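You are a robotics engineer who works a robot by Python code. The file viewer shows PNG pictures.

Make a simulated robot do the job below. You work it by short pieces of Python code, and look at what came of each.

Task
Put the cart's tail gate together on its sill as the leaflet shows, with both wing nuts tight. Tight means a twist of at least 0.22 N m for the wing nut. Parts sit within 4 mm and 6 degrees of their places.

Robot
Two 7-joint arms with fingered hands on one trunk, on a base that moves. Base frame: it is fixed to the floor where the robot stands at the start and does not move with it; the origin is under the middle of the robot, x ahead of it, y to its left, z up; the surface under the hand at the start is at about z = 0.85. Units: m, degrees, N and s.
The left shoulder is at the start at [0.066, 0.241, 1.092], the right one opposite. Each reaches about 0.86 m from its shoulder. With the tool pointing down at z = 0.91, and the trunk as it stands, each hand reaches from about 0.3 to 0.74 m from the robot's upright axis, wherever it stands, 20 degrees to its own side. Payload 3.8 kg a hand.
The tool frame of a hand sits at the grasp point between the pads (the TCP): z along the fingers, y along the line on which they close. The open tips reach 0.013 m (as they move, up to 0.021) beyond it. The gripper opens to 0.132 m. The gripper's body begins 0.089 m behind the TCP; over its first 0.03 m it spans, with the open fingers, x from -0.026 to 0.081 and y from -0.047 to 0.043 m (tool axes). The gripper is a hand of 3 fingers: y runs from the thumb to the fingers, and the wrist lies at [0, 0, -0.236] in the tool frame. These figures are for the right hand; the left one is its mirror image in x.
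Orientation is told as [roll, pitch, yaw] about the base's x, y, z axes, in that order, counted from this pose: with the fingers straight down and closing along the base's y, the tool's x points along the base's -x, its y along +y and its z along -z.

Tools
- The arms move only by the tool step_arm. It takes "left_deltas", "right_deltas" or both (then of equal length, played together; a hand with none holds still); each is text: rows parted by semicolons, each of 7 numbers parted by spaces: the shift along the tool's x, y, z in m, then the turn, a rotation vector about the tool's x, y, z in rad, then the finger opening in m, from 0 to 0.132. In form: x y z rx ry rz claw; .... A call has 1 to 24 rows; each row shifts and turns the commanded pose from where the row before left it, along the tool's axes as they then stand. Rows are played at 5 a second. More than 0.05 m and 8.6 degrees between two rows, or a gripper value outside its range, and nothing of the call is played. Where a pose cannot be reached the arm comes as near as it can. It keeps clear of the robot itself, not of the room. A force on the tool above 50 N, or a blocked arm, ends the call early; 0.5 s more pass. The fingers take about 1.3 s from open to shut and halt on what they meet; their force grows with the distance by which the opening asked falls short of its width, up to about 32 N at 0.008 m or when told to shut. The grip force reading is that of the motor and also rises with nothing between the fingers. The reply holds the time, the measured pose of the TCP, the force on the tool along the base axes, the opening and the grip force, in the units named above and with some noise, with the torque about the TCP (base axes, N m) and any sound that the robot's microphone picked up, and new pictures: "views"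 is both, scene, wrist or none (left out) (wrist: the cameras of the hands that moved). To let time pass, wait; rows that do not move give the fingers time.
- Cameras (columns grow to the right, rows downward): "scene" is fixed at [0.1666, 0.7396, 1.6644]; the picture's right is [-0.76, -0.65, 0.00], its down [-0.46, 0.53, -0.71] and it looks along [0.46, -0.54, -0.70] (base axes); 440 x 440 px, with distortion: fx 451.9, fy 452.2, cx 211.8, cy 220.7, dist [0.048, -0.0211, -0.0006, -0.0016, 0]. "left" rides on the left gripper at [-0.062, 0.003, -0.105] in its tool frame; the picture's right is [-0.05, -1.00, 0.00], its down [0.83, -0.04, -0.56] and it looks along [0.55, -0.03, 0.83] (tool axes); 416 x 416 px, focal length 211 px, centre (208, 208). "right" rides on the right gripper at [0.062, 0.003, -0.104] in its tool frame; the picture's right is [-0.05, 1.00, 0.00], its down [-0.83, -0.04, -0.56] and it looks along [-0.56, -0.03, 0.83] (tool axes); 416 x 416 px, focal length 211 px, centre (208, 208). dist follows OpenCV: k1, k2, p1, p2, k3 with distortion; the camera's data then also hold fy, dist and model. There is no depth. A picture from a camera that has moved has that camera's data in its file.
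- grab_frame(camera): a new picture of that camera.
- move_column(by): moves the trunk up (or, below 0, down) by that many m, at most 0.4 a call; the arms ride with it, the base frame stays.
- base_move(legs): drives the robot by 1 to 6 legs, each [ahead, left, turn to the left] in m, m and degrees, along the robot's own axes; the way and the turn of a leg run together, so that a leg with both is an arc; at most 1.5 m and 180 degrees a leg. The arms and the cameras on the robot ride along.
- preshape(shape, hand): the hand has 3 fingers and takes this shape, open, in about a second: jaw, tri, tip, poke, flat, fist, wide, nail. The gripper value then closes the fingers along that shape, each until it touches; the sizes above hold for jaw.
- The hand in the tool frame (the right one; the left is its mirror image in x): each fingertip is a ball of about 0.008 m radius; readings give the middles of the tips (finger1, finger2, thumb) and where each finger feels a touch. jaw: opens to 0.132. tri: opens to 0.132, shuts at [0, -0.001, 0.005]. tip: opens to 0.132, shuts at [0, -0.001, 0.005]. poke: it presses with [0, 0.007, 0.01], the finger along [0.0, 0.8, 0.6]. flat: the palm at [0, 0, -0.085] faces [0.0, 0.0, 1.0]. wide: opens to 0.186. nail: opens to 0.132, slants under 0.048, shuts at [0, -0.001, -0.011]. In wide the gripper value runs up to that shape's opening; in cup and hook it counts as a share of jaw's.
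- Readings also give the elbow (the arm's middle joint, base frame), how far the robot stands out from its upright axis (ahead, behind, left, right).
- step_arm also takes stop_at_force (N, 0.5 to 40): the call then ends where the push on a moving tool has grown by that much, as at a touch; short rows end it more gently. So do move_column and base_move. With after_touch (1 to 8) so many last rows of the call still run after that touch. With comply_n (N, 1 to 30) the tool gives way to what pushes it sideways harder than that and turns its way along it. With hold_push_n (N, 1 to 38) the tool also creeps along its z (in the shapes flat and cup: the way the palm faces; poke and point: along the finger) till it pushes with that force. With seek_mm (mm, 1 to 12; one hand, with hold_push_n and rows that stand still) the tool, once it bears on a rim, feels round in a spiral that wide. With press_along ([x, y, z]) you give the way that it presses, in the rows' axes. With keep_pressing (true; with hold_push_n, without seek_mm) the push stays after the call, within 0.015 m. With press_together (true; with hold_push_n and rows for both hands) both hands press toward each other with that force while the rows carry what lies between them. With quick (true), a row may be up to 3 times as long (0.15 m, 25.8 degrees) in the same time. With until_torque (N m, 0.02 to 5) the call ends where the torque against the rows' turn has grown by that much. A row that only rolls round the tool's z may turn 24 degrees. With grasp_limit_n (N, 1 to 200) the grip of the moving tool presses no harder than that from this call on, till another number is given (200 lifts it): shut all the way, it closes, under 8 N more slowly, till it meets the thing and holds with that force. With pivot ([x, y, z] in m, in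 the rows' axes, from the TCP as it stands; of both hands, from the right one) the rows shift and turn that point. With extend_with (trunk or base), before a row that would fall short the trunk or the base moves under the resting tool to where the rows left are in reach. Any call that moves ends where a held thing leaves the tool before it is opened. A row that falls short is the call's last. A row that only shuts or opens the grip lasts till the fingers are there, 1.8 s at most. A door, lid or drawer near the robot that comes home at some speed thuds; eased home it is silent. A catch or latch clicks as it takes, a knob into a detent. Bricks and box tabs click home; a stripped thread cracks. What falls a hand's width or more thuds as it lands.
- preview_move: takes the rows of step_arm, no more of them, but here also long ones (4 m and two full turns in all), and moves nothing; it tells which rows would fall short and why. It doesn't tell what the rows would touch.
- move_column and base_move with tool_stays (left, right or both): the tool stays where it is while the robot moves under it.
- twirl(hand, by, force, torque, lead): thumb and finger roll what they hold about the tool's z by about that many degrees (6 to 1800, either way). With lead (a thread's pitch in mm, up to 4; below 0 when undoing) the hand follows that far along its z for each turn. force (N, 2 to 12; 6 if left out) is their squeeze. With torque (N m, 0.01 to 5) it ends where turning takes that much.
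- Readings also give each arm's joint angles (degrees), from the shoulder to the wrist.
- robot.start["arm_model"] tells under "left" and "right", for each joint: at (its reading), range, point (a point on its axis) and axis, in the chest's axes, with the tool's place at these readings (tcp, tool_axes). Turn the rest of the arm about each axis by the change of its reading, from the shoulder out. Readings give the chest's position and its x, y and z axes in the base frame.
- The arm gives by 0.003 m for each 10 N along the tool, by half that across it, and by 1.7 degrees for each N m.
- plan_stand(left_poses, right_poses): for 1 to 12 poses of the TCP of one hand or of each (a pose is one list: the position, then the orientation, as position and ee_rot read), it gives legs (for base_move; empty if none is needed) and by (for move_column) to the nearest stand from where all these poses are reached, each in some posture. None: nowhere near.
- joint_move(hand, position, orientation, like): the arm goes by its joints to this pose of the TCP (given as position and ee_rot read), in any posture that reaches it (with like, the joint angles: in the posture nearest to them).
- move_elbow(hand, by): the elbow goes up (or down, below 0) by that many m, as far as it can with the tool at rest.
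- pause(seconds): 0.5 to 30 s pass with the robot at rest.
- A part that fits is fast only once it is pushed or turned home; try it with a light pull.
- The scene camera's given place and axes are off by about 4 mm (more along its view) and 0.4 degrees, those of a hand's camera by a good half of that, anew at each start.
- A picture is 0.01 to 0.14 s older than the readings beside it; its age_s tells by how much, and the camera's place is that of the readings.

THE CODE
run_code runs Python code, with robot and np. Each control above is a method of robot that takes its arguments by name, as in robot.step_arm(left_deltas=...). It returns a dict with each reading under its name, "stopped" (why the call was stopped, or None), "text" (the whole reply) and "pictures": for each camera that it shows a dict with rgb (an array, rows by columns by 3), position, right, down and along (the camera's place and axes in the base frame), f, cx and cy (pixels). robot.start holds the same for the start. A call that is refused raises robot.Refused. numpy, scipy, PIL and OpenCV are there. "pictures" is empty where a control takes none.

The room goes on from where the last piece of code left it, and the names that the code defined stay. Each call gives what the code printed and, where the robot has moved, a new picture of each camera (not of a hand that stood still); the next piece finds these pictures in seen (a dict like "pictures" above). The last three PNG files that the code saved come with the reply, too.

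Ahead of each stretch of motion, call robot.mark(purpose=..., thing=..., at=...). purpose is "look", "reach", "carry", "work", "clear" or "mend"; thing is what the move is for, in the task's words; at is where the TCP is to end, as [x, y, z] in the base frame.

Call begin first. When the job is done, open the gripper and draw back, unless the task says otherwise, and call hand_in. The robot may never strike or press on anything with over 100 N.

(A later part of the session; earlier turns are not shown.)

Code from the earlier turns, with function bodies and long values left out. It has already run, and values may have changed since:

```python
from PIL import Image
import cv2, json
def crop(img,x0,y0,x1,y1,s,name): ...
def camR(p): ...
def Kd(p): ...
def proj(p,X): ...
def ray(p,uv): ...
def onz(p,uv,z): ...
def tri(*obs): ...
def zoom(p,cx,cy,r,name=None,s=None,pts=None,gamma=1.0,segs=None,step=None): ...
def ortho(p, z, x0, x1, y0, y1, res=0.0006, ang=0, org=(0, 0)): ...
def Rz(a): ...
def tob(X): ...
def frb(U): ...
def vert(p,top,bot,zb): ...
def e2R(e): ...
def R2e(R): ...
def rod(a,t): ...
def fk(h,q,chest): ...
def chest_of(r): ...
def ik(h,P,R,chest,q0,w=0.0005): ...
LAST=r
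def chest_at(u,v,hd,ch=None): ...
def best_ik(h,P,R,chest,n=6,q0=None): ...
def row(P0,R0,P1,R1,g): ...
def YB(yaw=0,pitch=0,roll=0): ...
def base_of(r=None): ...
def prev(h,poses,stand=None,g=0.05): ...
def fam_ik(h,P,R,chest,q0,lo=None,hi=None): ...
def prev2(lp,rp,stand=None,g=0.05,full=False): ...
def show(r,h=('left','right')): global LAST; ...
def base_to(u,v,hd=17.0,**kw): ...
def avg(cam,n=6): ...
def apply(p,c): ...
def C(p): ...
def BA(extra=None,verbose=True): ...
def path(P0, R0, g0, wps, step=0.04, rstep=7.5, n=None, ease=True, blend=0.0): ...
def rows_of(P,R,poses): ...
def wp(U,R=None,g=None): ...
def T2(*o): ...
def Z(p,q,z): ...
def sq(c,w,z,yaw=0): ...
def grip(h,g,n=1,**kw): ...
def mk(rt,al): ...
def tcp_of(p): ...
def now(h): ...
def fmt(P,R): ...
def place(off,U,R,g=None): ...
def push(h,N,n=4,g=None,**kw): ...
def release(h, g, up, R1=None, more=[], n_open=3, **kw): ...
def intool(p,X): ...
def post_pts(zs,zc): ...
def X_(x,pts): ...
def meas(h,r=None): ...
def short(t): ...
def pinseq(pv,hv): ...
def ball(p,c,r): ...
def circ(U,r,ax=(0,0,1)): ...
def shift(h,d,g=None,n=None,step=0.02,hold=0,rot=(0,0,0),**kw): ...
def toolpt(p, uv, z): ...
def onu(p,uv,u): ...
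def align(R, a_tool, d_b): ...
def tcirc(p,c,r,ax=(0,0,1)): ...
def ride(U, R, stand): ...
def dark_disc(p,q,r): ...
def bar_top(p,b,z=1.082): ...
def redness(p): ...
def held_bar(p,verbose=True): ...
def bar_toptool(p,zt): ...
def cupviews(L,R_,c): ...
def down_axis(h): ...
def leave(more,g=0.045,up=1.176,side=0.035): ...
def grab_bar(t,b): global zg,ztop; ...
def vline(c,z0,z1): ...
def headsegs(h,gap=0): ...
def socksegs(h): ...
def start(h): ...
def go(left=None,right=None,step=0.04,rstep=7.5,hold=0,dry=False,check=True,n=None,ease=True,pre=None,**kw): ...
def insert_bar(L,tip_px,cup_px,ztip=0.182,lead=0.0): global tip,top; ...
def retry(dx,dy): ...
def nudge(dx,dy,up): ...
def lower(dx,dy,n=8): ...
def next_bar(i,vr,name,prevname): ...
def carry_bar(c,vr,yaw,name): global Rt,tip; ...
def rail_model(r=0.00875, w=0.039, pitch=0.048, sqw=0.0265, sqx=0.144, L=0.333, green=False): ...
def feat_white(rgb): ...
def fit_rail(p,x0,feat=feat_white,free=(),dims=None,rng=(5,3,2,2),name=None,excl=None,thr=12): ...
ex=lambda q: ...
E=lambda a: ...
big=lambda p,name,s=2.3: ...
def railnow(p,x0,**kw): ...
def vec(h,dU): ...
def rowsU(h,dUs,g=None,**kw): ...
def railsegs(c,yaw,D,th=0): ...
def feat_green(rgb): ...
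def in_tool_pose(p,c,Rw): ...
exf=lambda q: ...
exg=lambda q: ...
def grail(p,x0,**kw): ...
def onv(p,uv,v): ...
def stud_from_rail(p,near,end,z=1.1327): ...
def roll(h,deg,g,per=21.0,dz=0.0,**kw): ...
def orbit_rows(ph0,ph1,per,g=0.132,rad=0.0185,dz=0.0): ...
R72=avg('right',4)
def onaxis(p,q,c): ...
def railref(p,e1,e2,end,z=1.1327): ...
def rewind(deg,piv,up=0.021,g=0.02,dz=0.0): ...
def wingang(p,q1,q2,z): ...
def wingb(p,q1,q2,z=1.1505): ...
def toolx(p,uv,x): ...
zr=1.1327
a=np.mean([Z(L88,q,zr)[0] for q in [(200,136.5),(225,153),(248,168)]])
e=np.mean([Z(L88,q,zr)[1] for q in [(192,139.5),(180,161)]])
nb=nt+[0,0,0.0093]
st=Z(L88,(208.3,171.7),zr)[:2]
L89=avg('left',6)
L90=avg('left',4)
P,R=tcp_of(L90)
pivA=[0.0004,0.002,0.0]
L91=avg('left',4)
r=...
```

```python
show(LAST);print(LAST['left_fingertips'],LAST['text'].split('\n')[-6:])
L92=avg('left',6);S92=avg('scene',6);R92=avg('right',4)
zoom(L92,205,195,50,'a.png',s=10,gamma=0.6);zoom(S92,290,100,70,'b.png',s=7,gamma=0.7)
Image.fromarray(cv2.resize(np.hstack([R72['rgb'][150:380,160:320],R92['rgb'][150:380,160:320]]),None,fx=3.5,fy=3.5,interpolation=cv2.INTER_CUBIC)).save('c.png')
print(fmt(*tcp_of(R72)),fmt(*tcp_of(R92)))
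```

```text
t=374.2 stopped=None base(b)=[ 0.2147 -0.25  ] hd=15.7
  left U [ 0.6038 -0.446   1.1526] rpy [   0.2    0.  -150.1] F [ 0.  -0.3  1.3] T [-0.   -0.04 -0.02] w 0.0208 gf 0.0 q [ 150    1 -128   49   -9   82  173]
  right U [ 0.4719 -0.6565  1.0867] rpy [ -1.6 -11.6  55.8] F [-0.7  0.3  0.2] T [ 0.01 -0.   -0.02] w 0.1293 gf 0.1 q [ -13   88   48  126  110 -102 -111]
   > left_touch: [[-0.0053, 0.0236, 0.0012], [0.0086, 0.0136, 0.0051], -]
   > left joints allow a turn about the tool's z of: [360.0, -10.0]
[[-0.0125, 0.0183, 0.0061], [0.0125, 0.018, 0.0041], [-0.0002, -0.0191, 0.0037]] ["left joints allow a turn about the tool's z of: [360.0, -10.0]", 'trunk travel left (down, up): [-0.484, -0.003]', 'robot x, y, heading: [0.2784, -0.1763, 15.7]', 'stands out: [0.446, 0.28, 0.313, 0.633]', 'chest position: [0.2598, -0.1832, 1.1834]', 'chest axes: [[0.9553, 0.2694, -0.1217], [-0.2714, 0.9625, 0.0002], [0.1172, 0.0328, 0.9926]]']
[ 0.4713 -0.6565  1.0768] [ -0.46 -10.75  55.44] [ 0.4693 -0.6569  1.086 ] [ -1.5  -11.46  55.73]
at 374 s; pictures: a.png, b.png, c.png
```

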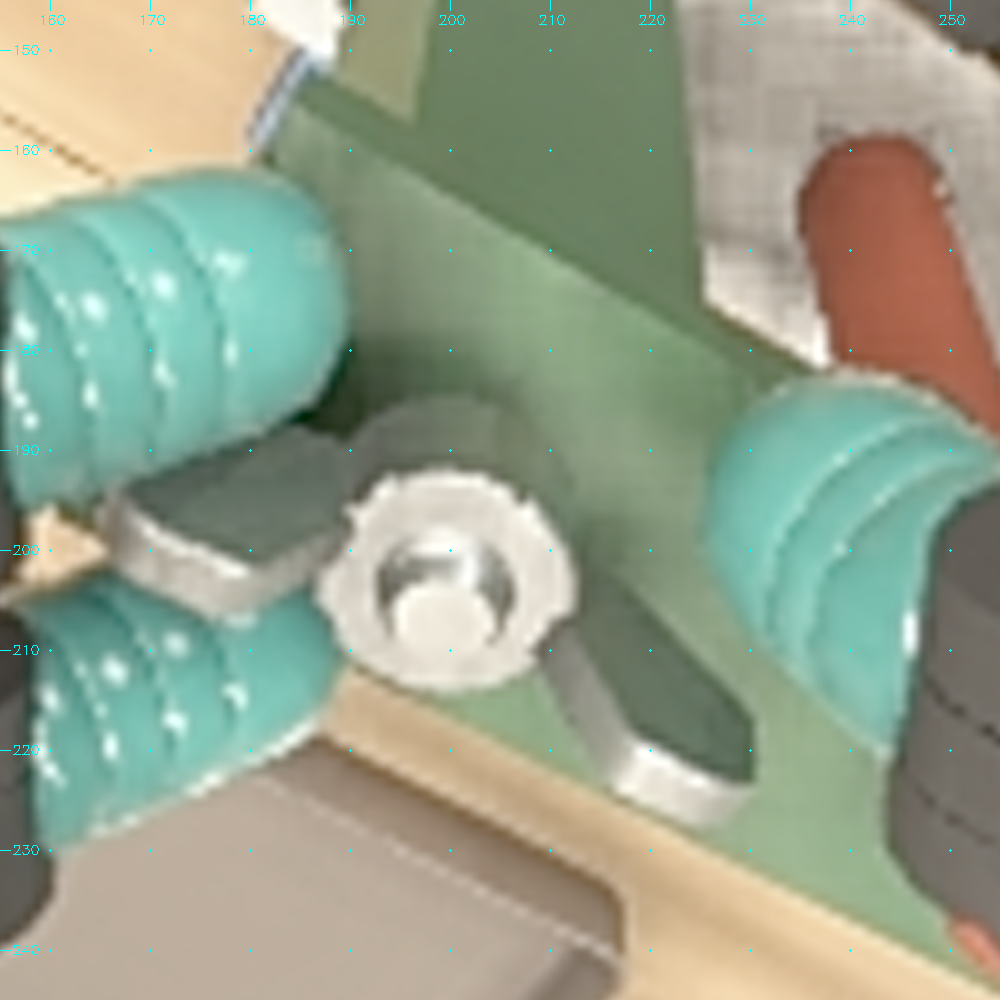

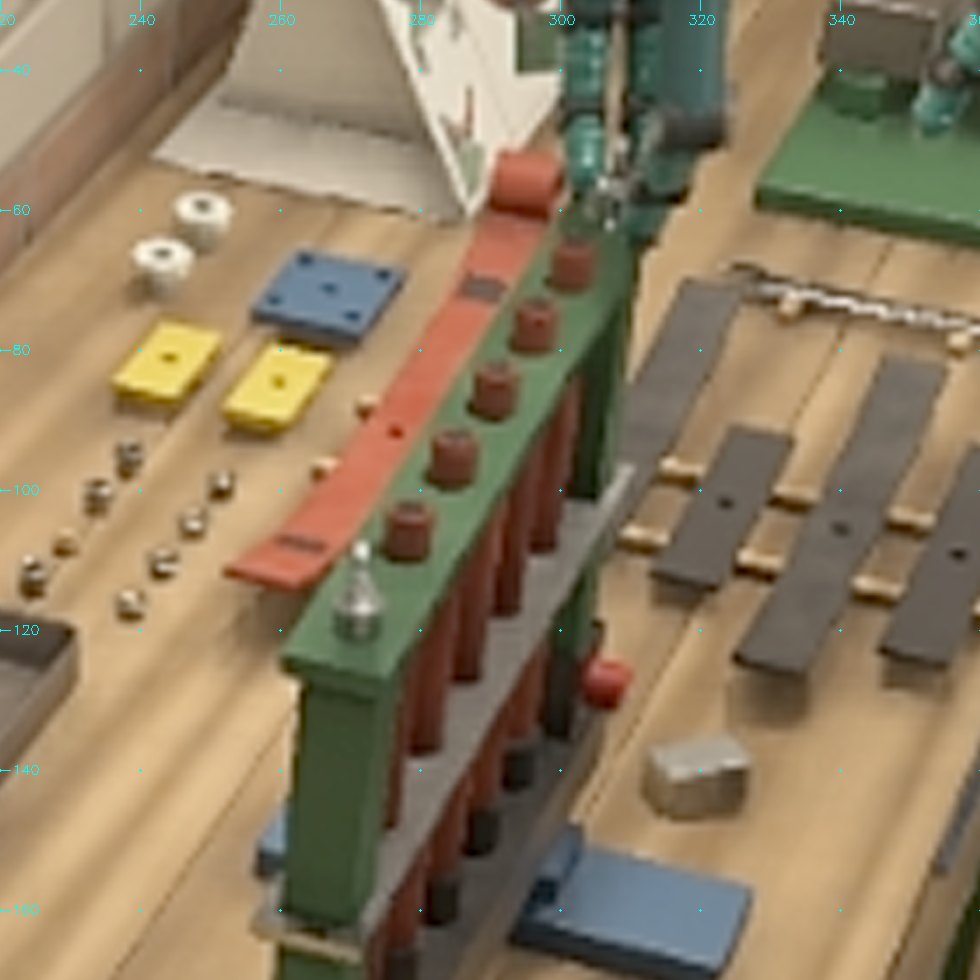

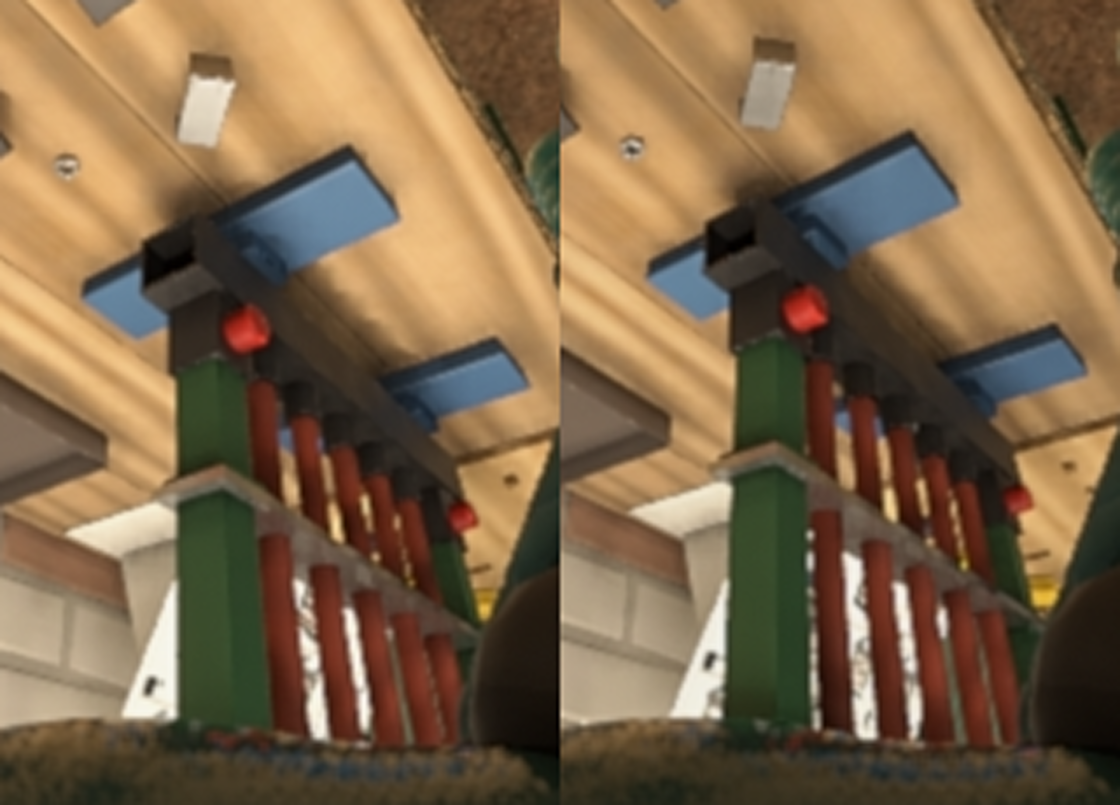

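```python
robot.mark(purpose="mend",thing="wing nut",at=[float(a) for a in frb([0.600,-0.451,1.153])])
r=shift('left',[-0.0057,0.0025,-0.001],n=2,hold=1)
L93=avg('left',6);zoom(L93,205,195,50,'a.png',s=10,gamma=0.6);print(r['left_fingertips'])
```

```text
t=375.1 stopped=None base(b)=[ 0.2147 -0.25  ] hd=15.7
  left U [ 0.5985 -0.4482  1.1499] rpy [   0.1    0.  -150.1] F [-1.3 -0.2  0.4] T [ 0.05  0.02 -0.02] w 0.0197 gf 0.1 q [ 150    0 -127   49   -9   82  173]
   > left_touch: [[-0.0049, 0.0186, 0.0029], -, -]
   > left joints allow a turn about the tool's z of: [360.0, -10.0]
   now [ 0.5999 -0.4492  1.1524] [   0.21   -0.35 -150.12]
[[-0.0117, 0.0178, 0.0059], [0.0118, 0.0181, 0.005], [-0.0002, -0.0191, 0.0037]]
at 375 s; pictures: scene, left, a.png
```

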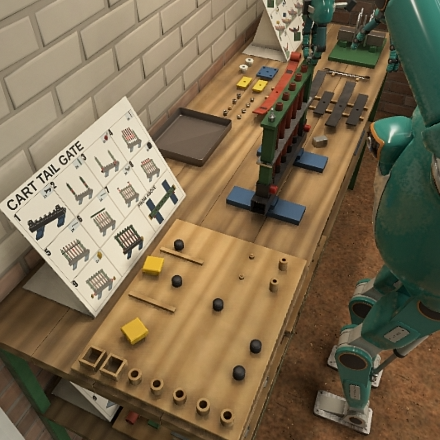

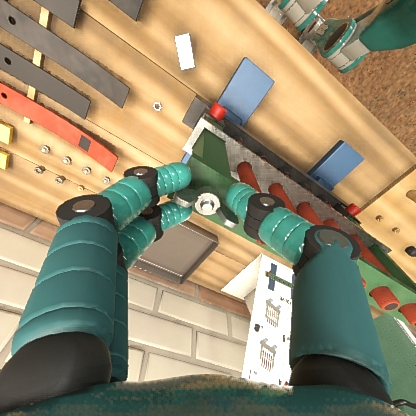

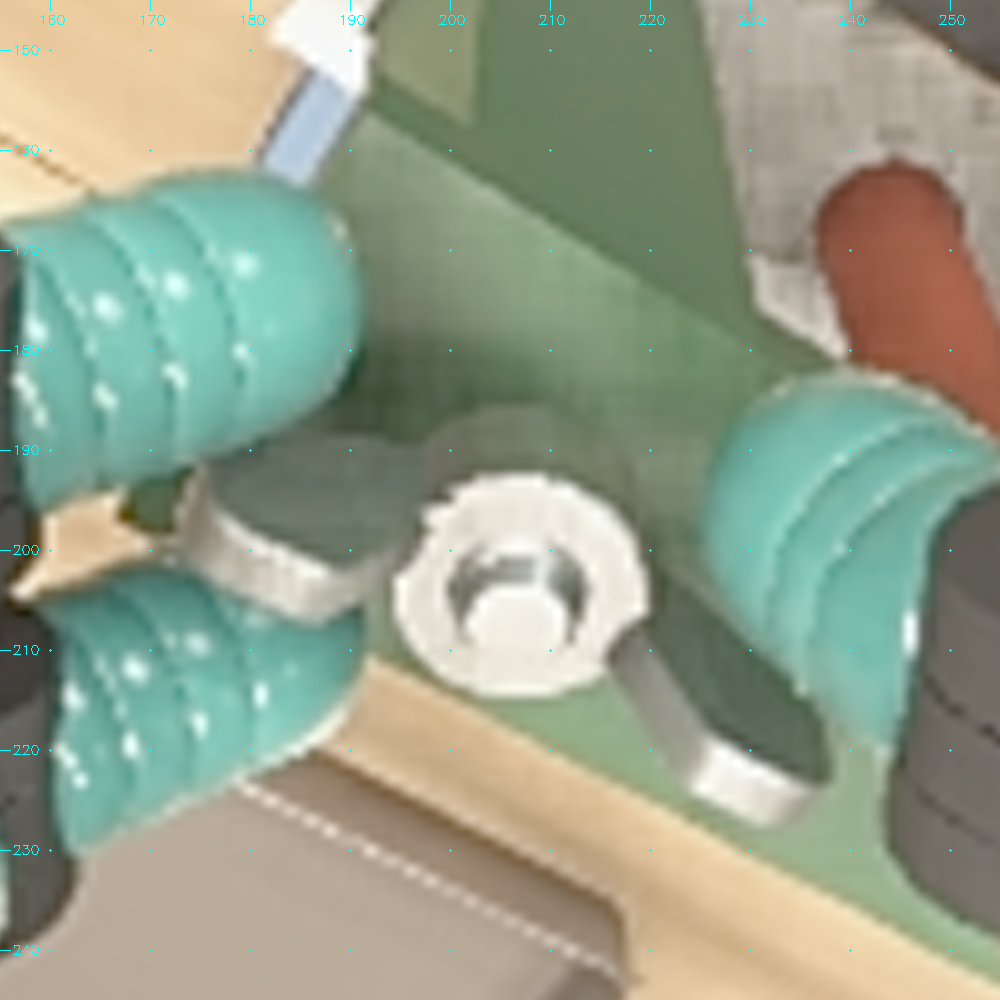

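```python
A=toolpt(L93,(207,203.5),0.0062);print(A,tob(tcp_of(L93)[0]+tcp_of(L93)[1]@A))
pivC=[0.0064,0.0,0.0]
robot.mark(purpose="work",thing="wing nut",at=[float(a) for a in frb([0.600,-0.449,1.148])])
r=roll('left',360,0.02,per=22.5,dz=0.0012,pivot=pivC,until_torque=0.14)
L94=avg('left',4);zoom(L94,205,195,50,'a.png',s=10,gamma=0.6);print(r['left_fingertips'])
```

```text
[ 0.007  -0.0006  0.0062] [ 0.6056 -0.4452  1.1462]
Traceback (most recent call last):
  File "code187", line 4, in <module>
    r=roll('left',360,0.02,per=22.5,dz=0.0012,pivot=pivC,until_torque=0.14)
  File "code147", line 3, in roll
    r=robot.step_arm(**{h+'_deltas':'; '.join(rows)},**kw);GRIP[h]=g;show(r,h);print('   now',fmt(*now(h)));return r
Refused: row 1 steps farther than a row can; nothing moved
at 375 s; pictures: scene
```

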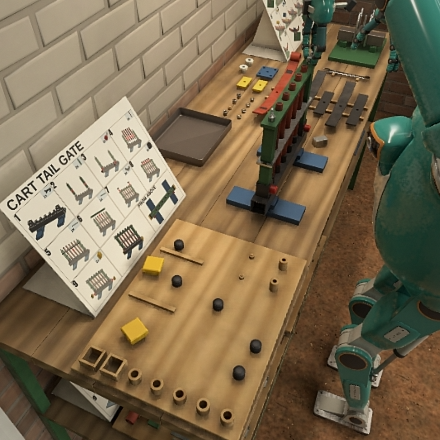

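```python
try:
    r=roll('left',360,0.02,per=15,dz=0.0012,pivot=pivC,until_torque=0.14)
except robot.Refused as e:
    print('refused',e);r=roll('left',360,0.02,per=18,dz=0.0012,pivot=pivC,until_torque=0.14,quick=True)
L94=avg('left',4);zoom(L94,205,195,50,'a.png',s=10,gamma=0.6);print(r['left_fingertips'])
```

```text
t=380.5 stopped=None base(b)=[ 0.2147 -0.25  ] hd=15.7
  left U [ 0.5982 -0.4487  1.1511] rpy [   0.1   -0.1 -150. ] F [-0.2  0.7  0. ] T [ 0.02 -0.03  0.05] w 0.0191 gf 0.0 q [ 127    4  -77   48  -63   97 -166]
   > left_touch: [-, [0.0049, 0.0169, 0.0051], [0.0086, -0.0171, 0.0035]]
   > left joints allow a turn about the tool's z of: [0.0, -360.0]
   now [ 0.5998 -0.4512  1.1511] [   0.11   -0.14 -150.04]
[[-0.0117, 0.0178, 0.0059], [0.0118, 0.0181, 0.005], [-0.0002, -0.0191, 0.0037]]
at 380 s; pictures: scene, a.png
```

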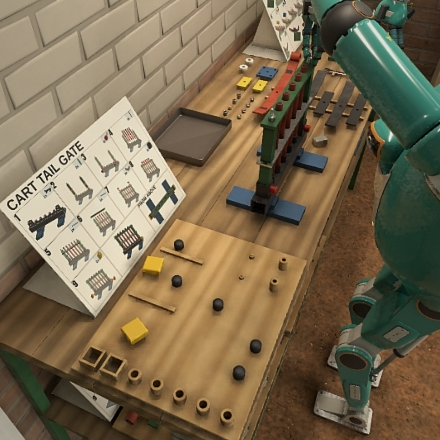

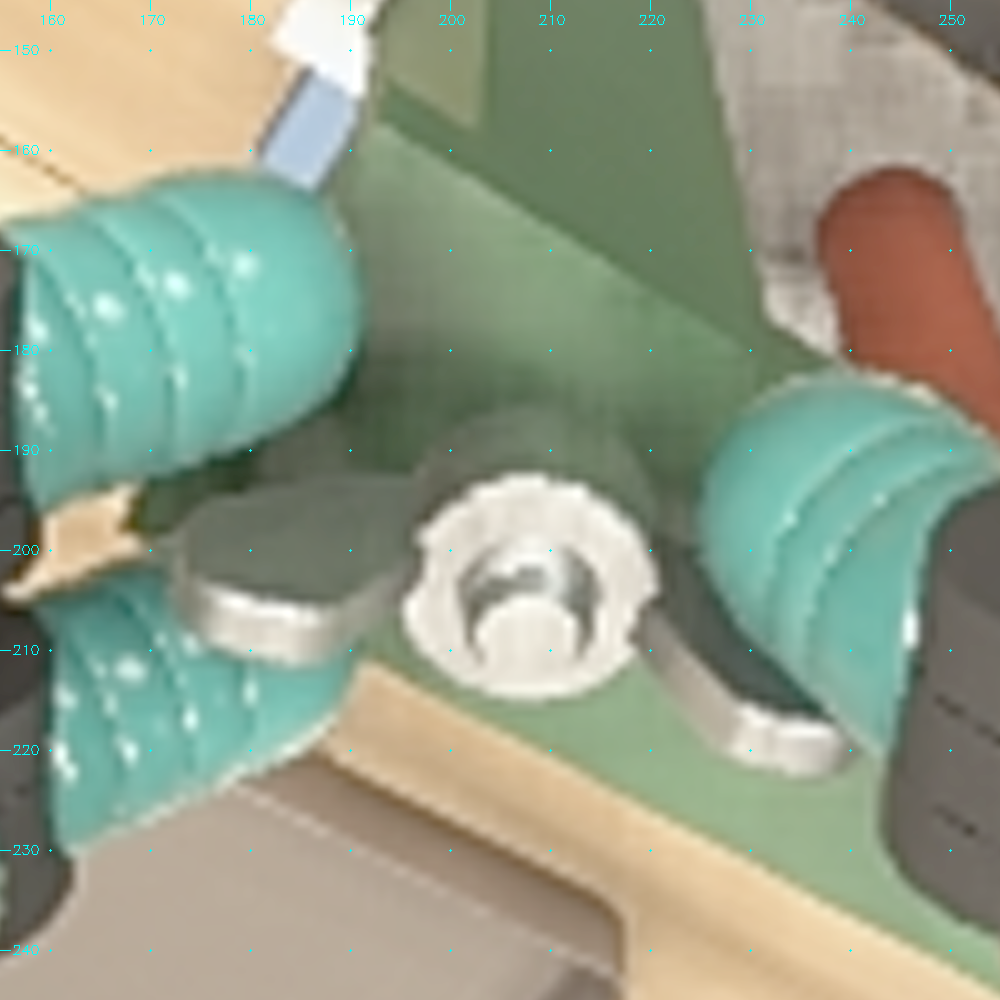

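```python
def rewindC(up=0.027,down=0.010,g=0.02,deg=360,back=5):
    c,s=np.cos(np.radians(-back)),np.sin(np.radians(-back));pv=np.array(pivC[:2]);d=pv-np.array([[c,-s],[s,c]])@pv
    n=int(np.ceil(deg/23.9))
    rows=['%.5f %.5f -0.002 0 0 %.5f %.4f'%(*d,np.radians(-back),g),'0 0 %.5f 0 0 0 %.4f'%(-(up-0.002),g)]+['0 0 0 0 0 %.5f %.4f'%(-np.radians(deg)/n,g)]*n+['0 0 %.5f 0 0 0 %.4f'%(down,g)]
    t=robot.preview_move(left_deltas='; '.join(rows))['text'].split('\n')[0]
    if 'every row' not in t: print(t);raise RuntimeError('not moved')
    r=robot.step_arm(left_deltas='; '.join(rows));show(r,'left');print('   now',fmt(*now('left')));return r
r=rewindC()
L95=avg('left',6);zoom(L95,205,190,45,'a.png',s=11,gamma=0.6)
```

```text
t=384.9 stopped=None base(b)=[ 0.2147 -0.25  ] hd=15.7
  left U [ 0.5992 -0.4496  1.1688] rpy [   0.2   -0.4 -145.3] F [-0.1 -0.5 -0.4] T [ 0.01  0.03 -0.01] w 0.0191 gf 0.1 q [ 153   -4 -139   44    4   85  172]
   > left joints allow a turn about the tool's z of: [360.0, 0.0]
   now [ 0.5984 -0.452   1.169 ] [   0.16   -0.39 -145.29]
at 385 s; pictures: scene, left, a.png
```

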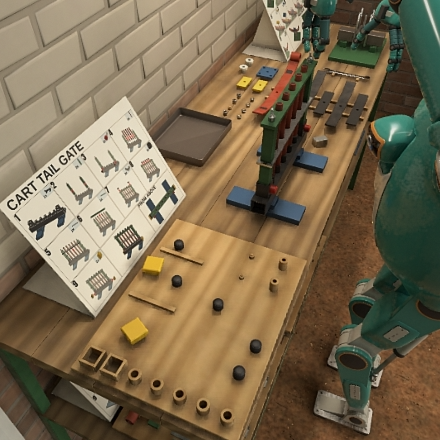

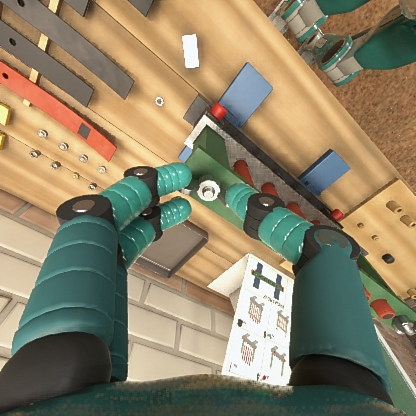

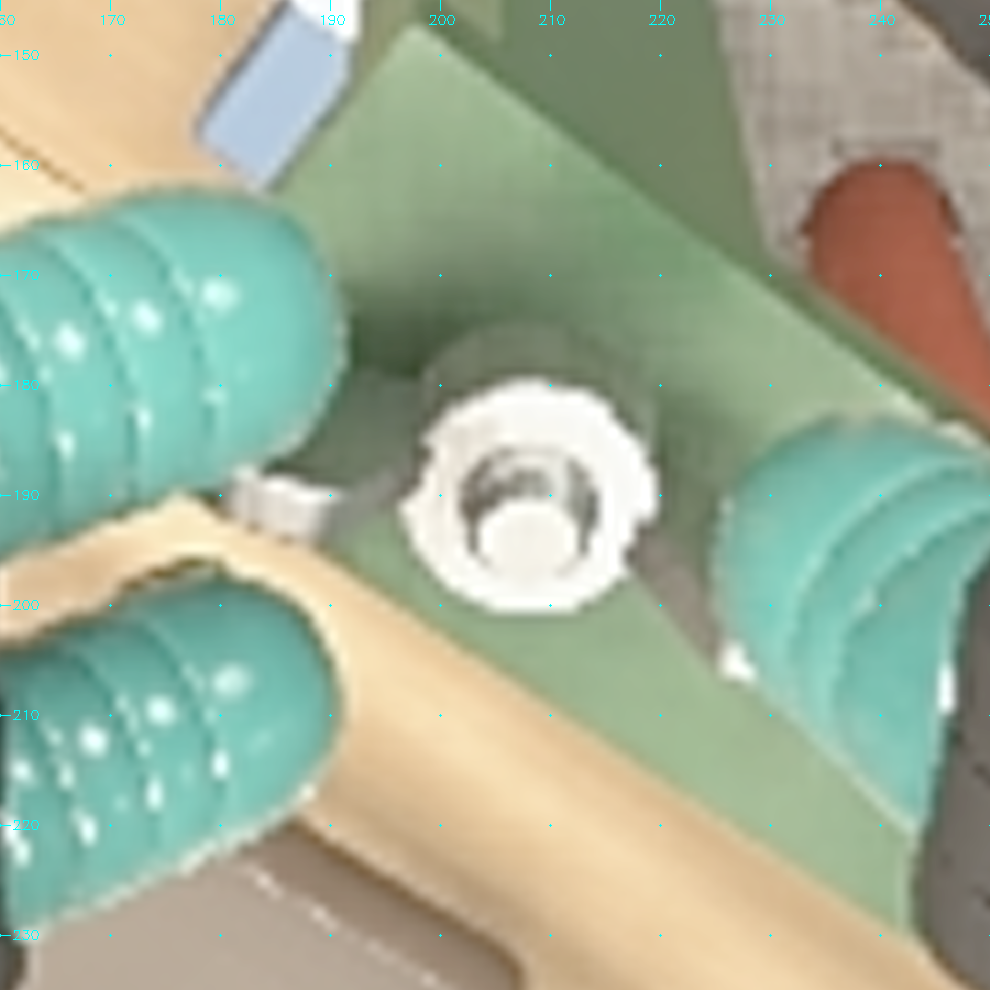

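```python
def downC(p,px,zh,g=0.02):
    U=Z(p,px,zh);A=intool(p,U);d=A[:2]-np.array([0.0068,-0.0010]);dz=A[2]-0.0062;print('nut in tool',A.round(4))
    rows=['%.5f %.5f %.5f 0 0 0 %.4f'%(*d,dz*0.4,g),'0 0 %.5f 0 0 0 %.4f'%(dz*0.6,g)]
    r=robot.step_arm(left_deltas='; '.join(rows));show(r,'left');return r
r=downC(L95,(208.2,190.2),1.1449)
p=avg('left',3);zoom(p,205,195,45,'b.png',s=11,gamma=0.6)
F=np.linalg.norm(r['left_ft_force'])
if F<4:
    r=roll('left',360,0.02,per=15,dz=0.0012,pivot=pivC,until_torque=0.14)
    L96=avg('left',4);zoom(L96,205,195,45,'a.png',s=11,gamma=0.6)
```

```text
nut in tool [ 0.0075 -0.0013  0.024 ]
t=385.8 stopped=None base(b)=[ 0.2147 -0.25  ] hd=15.7
  left U [ 0.5993 -0.4488  1.1493] rpy [   0.1   -0.3 -145.4] F [ 0.  -0.3  0. ] T [ 0.01 -0.01 -0.01] w 0.0191 gf 0.1 q [ 153   -4 -138   48    4   82  172]
   > left_touch: [-, -, [0.0081, -0.0158, 0.0038]]
   > left joints allow a turn about the tool's z of: [360.0, 0.0]
t=391.1 stopped=None base(b)=[ 0.2147 -0.25  ] hd=15.7
  left U [ 0.5997 -0.4486  1.147 ] rpy [   0.1   -0.2 -145.2] F [-0.5 -0.8 -0.5] T [ 0.01 -0.03  0.08] w 0.021 gf 2.1 q [ 127    4  -77   49  -64   96 -162]
   > left_touch: [-, [0.008, 0.0143, 0.0063], [0.0067, -0.0178, 0.0035]]
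   > left joints allow a turn about the tool's z of: [10.0, -360.0]
   now [ 0.6005 -0.4499  1.1475] [   0.13   -0.29 -145.06]
at 391 s; pictures: scene, left, b.png, a.png
```

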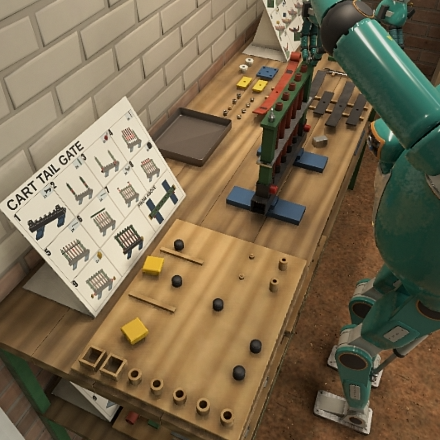

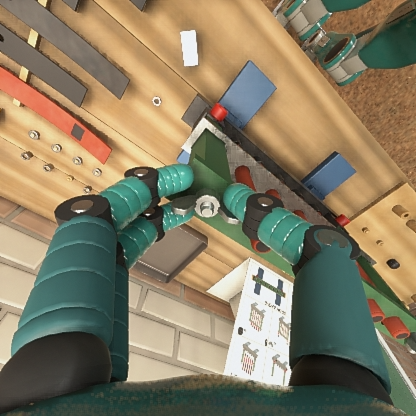

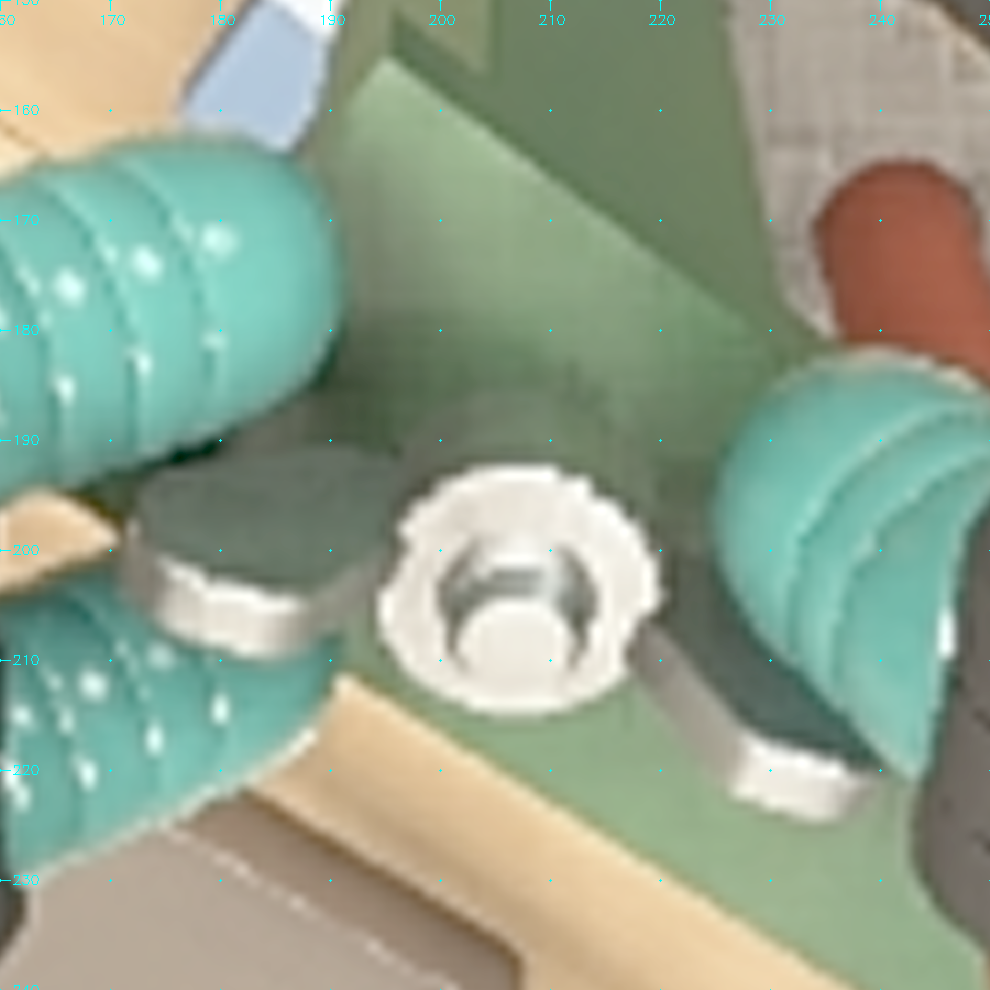

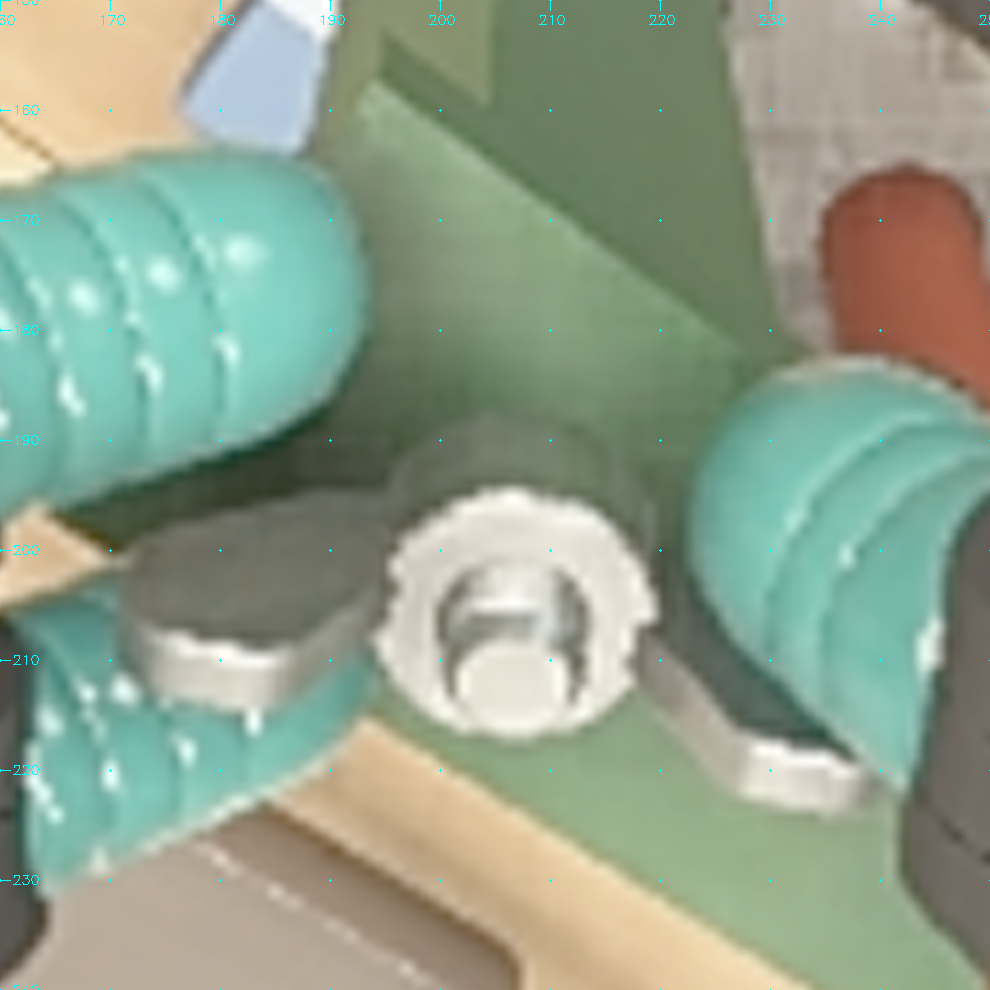

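```python
r=rewindC(up=0.029,down=0.010,deg=357,back=4)
L97=avg('left',6);zoom(L97,205,190,45,'a.png',s=11,gamma=0.6);print(r['left_fingertips'])
```

```text
t=395.5 stopped=None base(b)=[ 0.2147 -0.25  ] hd=15.7
  left U [ 0.5996 -0.4497  1.1663] rpy [   0.    -0.1 -144.3] F [ 0.1 -0.6 -0.7] T [0.01 0.02 0.  ] w 0.0199 gf 0.0 q [ 153   -4 -140   45    6   84  173]
   > left joints allow a turn about the tool's z of: [360.0, 0.0]
   now [ 0.601  -0.4495  1.1663] [   0.19   -0.11 -144.23]
[[-0.0122, 0.0182, 0.0048], [0.0119, 0.0185, 0.0064], [-0.0006, -0.0194, 0.0039]]
at 395 s; pictures: scene, left, a.png
```

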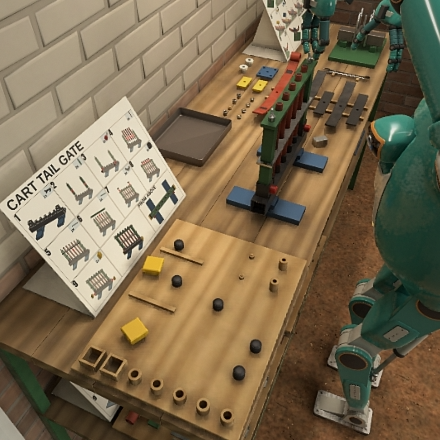

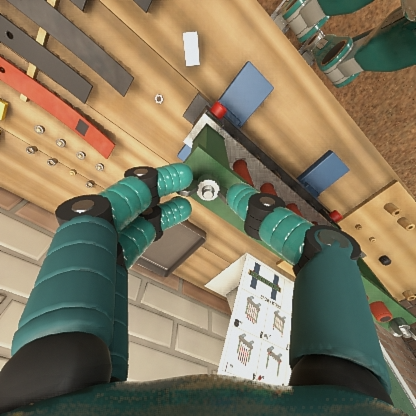

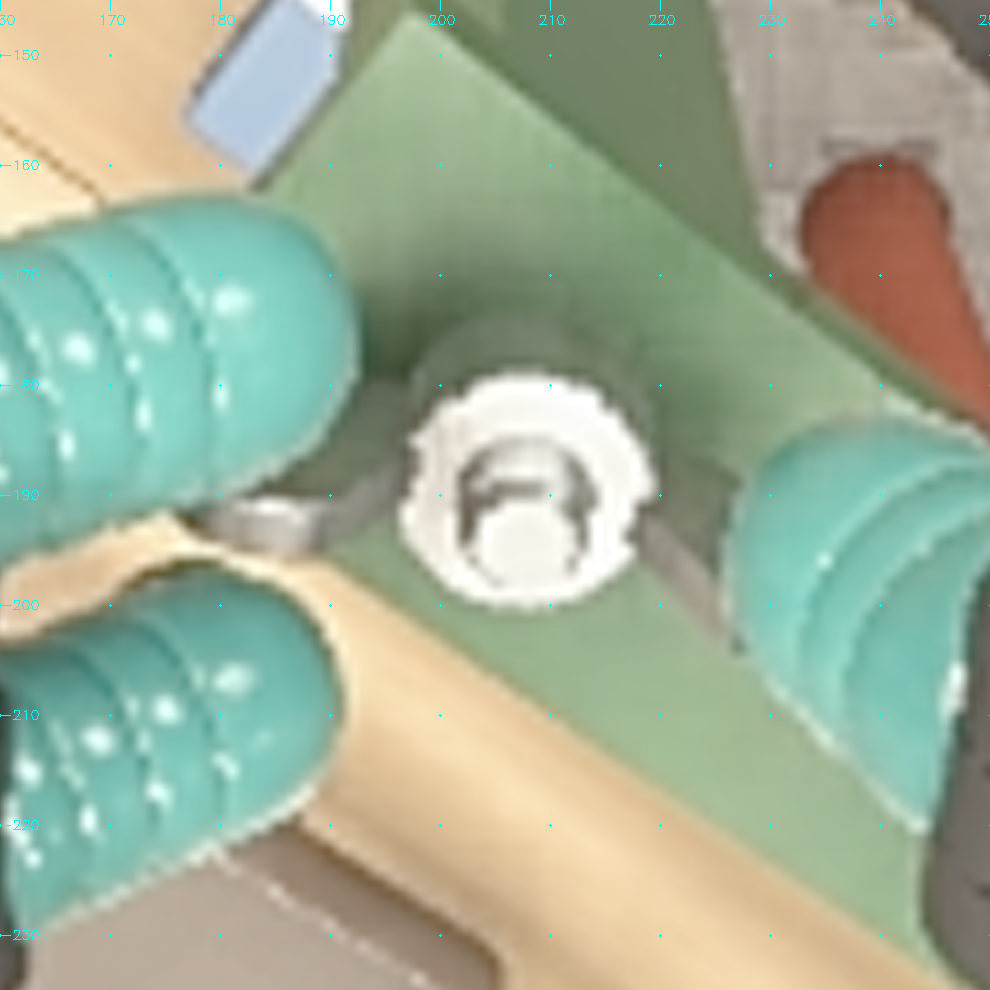

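```python
r=downC(L97,(207.7,189.5),1.1440)
F=np.linalg.norm(r['left_ft_force'])
if F<4:
    r=roll('left',360,0.02,per=15,dz=0.0,pivot=pivC,until_torque=0.14)
L98=avg('left',4);zoom(L98,205,195,45,'a.png',s=11,gamma=0.6)
```

```text
nut in tool [ 0.006  -0.0009  0.0223]
t=396.4 stopped=None base(b)=[ 0.2147 -0.25  ] hd=15.7
  left U [ 0.5992 -0.4497  1.1505] rpy [   0.    -0.1 -144.3] F [0.4 0.6 0.1] T [0. 0. 0.] w 0.0211 gf 0.0 q [ 153   -5 -140   47    6   82  173]
   > left_touch: [-, [0.0052, 0.0179, 0.0054], [0.0082, -0.0176, 0.0035]]
   > left joints allow a turn about the tool's z of: [360.0, 0.0]
t=401.7 stopped=None base(b)=[ 0.2147 -0.25  ] hd=15.7
  left U [ 0.5998 -0.4496  1.1505] rpy [   0.3    0.1 -144.3] F [-0.5  0.5 -0.2] T [-0.    0.03  0.06] w 0.0204 gf 0.1 q [ 128    4  -78   48  -62   96 -161]
   > left_touch: [-, [0.0046, 0.0171, 0.0048], [0.0086, -0.017, 0.0043]]
   > left joints allow a turn about the tool's z of: [10.0, -360.0]
   now [ 0.5988 -0.4518  1.151 ] [   0.16   -0.17 -144.27]
at 402 s; pictures: scene, left, a.png
```

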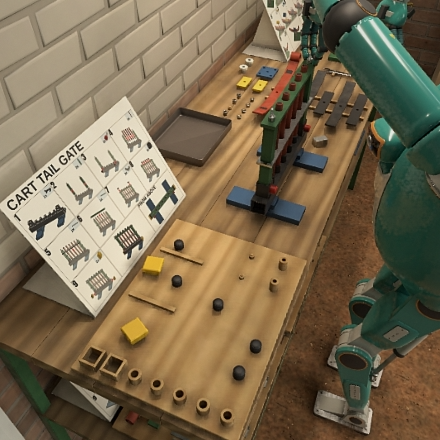

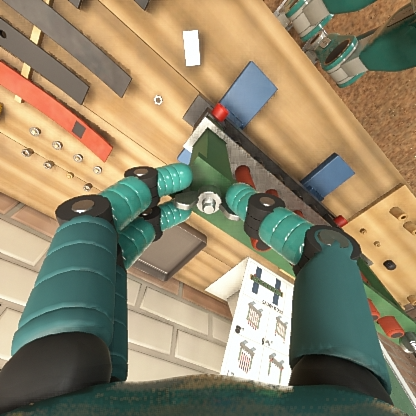

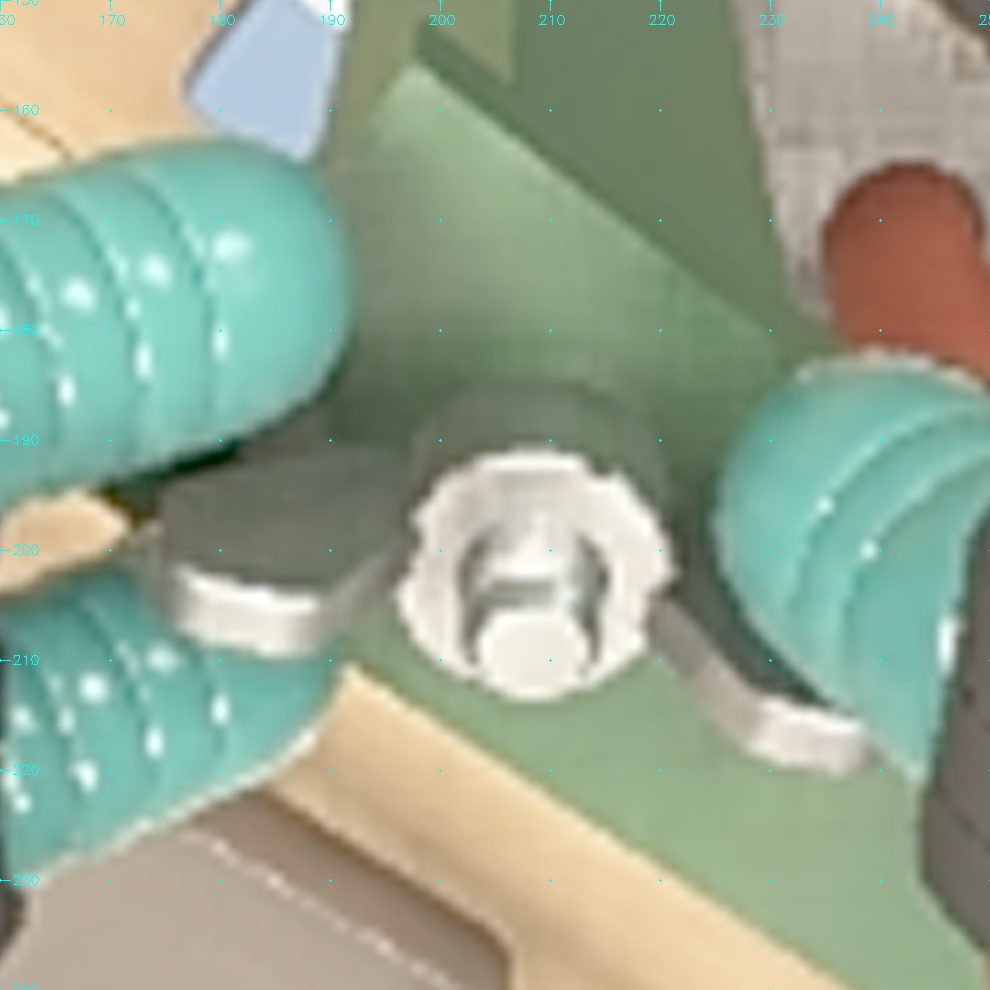

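```python
r=rewindC(up=0.026,down=0.010,deg=357,back=4)
L99=avg('left',6);zoom(L99,205,190,45,'a.png',s=11,gamma=0.6);print(r['left_fingertips'])
```

```text
t=406.1 stopped=None base(b)=[ 0.2148 -0.25  ] hd=15.7
  left U [ 0.5992 -0.4507  1.1667] rpy [   0.4   -0.2 -143.1] F [-0.   0.3 -0.1] T [-0.01 -0.02 -0.01] w 0.0206 gf 0.0 q [ 155   -5 -142   46    8   84  173]
   > left joints allow a turn about the tool's z of: [360.0, 0.0]
   now [ 0.6007 -0.4512  1.1675] [   0.51   -0.26 -143.11]
[[-0.0122, 0.0182, 0.0048], [0.0124, 0.0183, 0.0055], [-0.0006, -0.0194, 0.0039]]
at 406 s; pictures: scene, left, a.png
```

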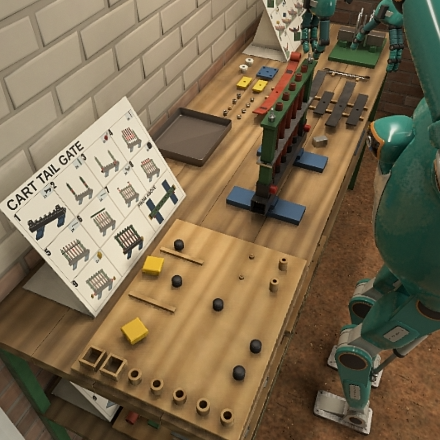

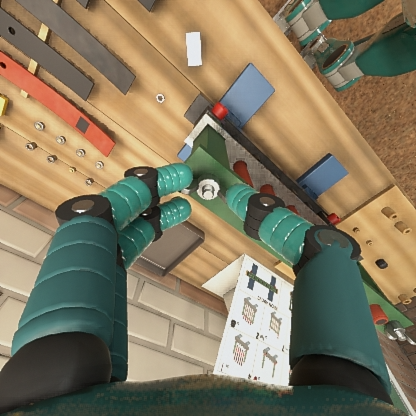

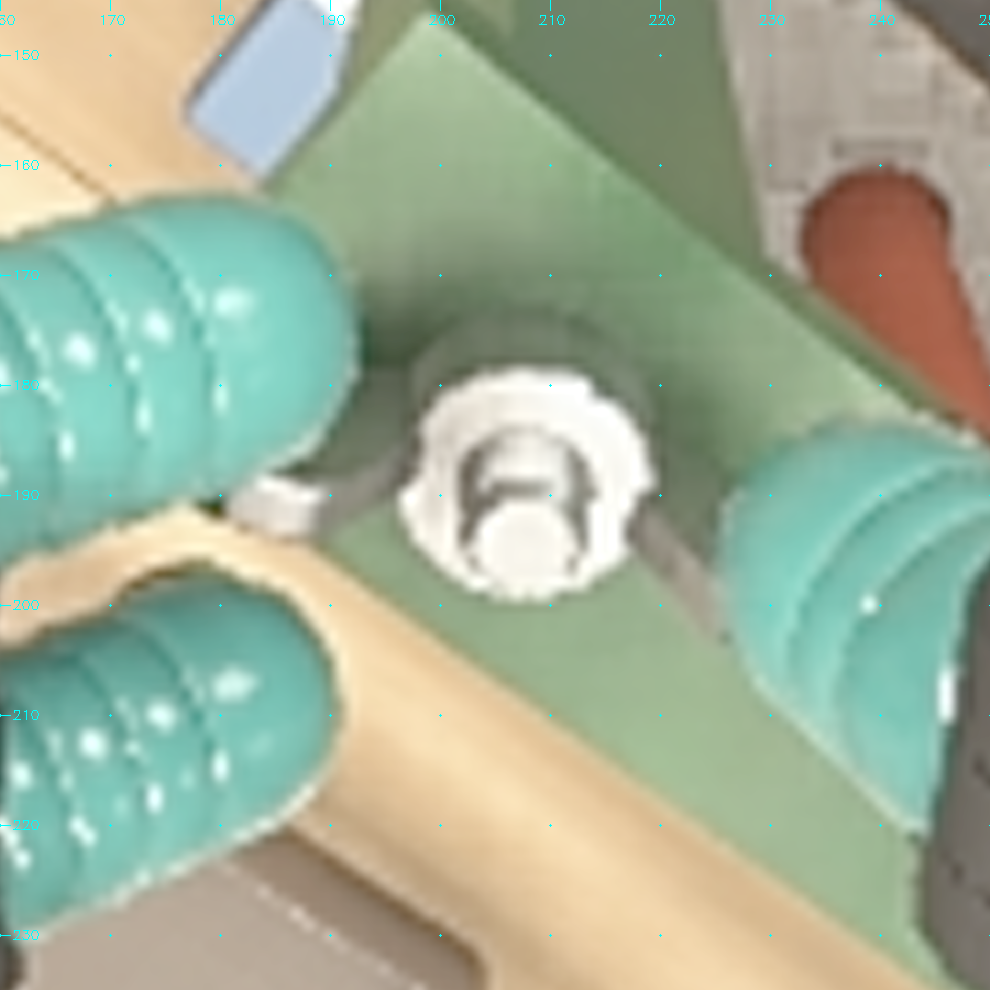

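```python
r=downC(L99,(207.7,188.8),1.1432)
F=np.linalg.norm(r['left_ft_force'])
if F<4:
    r=roll('left',240,0.02,per=10,dz=0.0,pivot=pivC,until_torque=0.14)
L100=avg('left',4);zoom(L100,205,195,45,'a.png',s=11,gamma=0.6)
```

```text
nut in tool [ 0.0066 -0.0009  0.0243]
t=407.8 stopped=None base(b)=[ 0.2147 -0.25  ] hd=15.7
  left U [ 0.5984 -0.4492  1.1485] rpy [   0.4   -0.1 -143.1] F [ 1.1 -0.2  4. ] T [ 0.04 -0.02  0.03] w 0.0185 gf 0.0 q [ 155   -5 -142   49    8   81  173]
   > left_touch: [-, [0.0095, 0.0167, 0.0107], [0.0045, -0.0195, 0.0113]]
   > left joints allow a turn about the tool's z of: [360.0, 0.0]
at 408 s; pictures: scene, left, a.png
```

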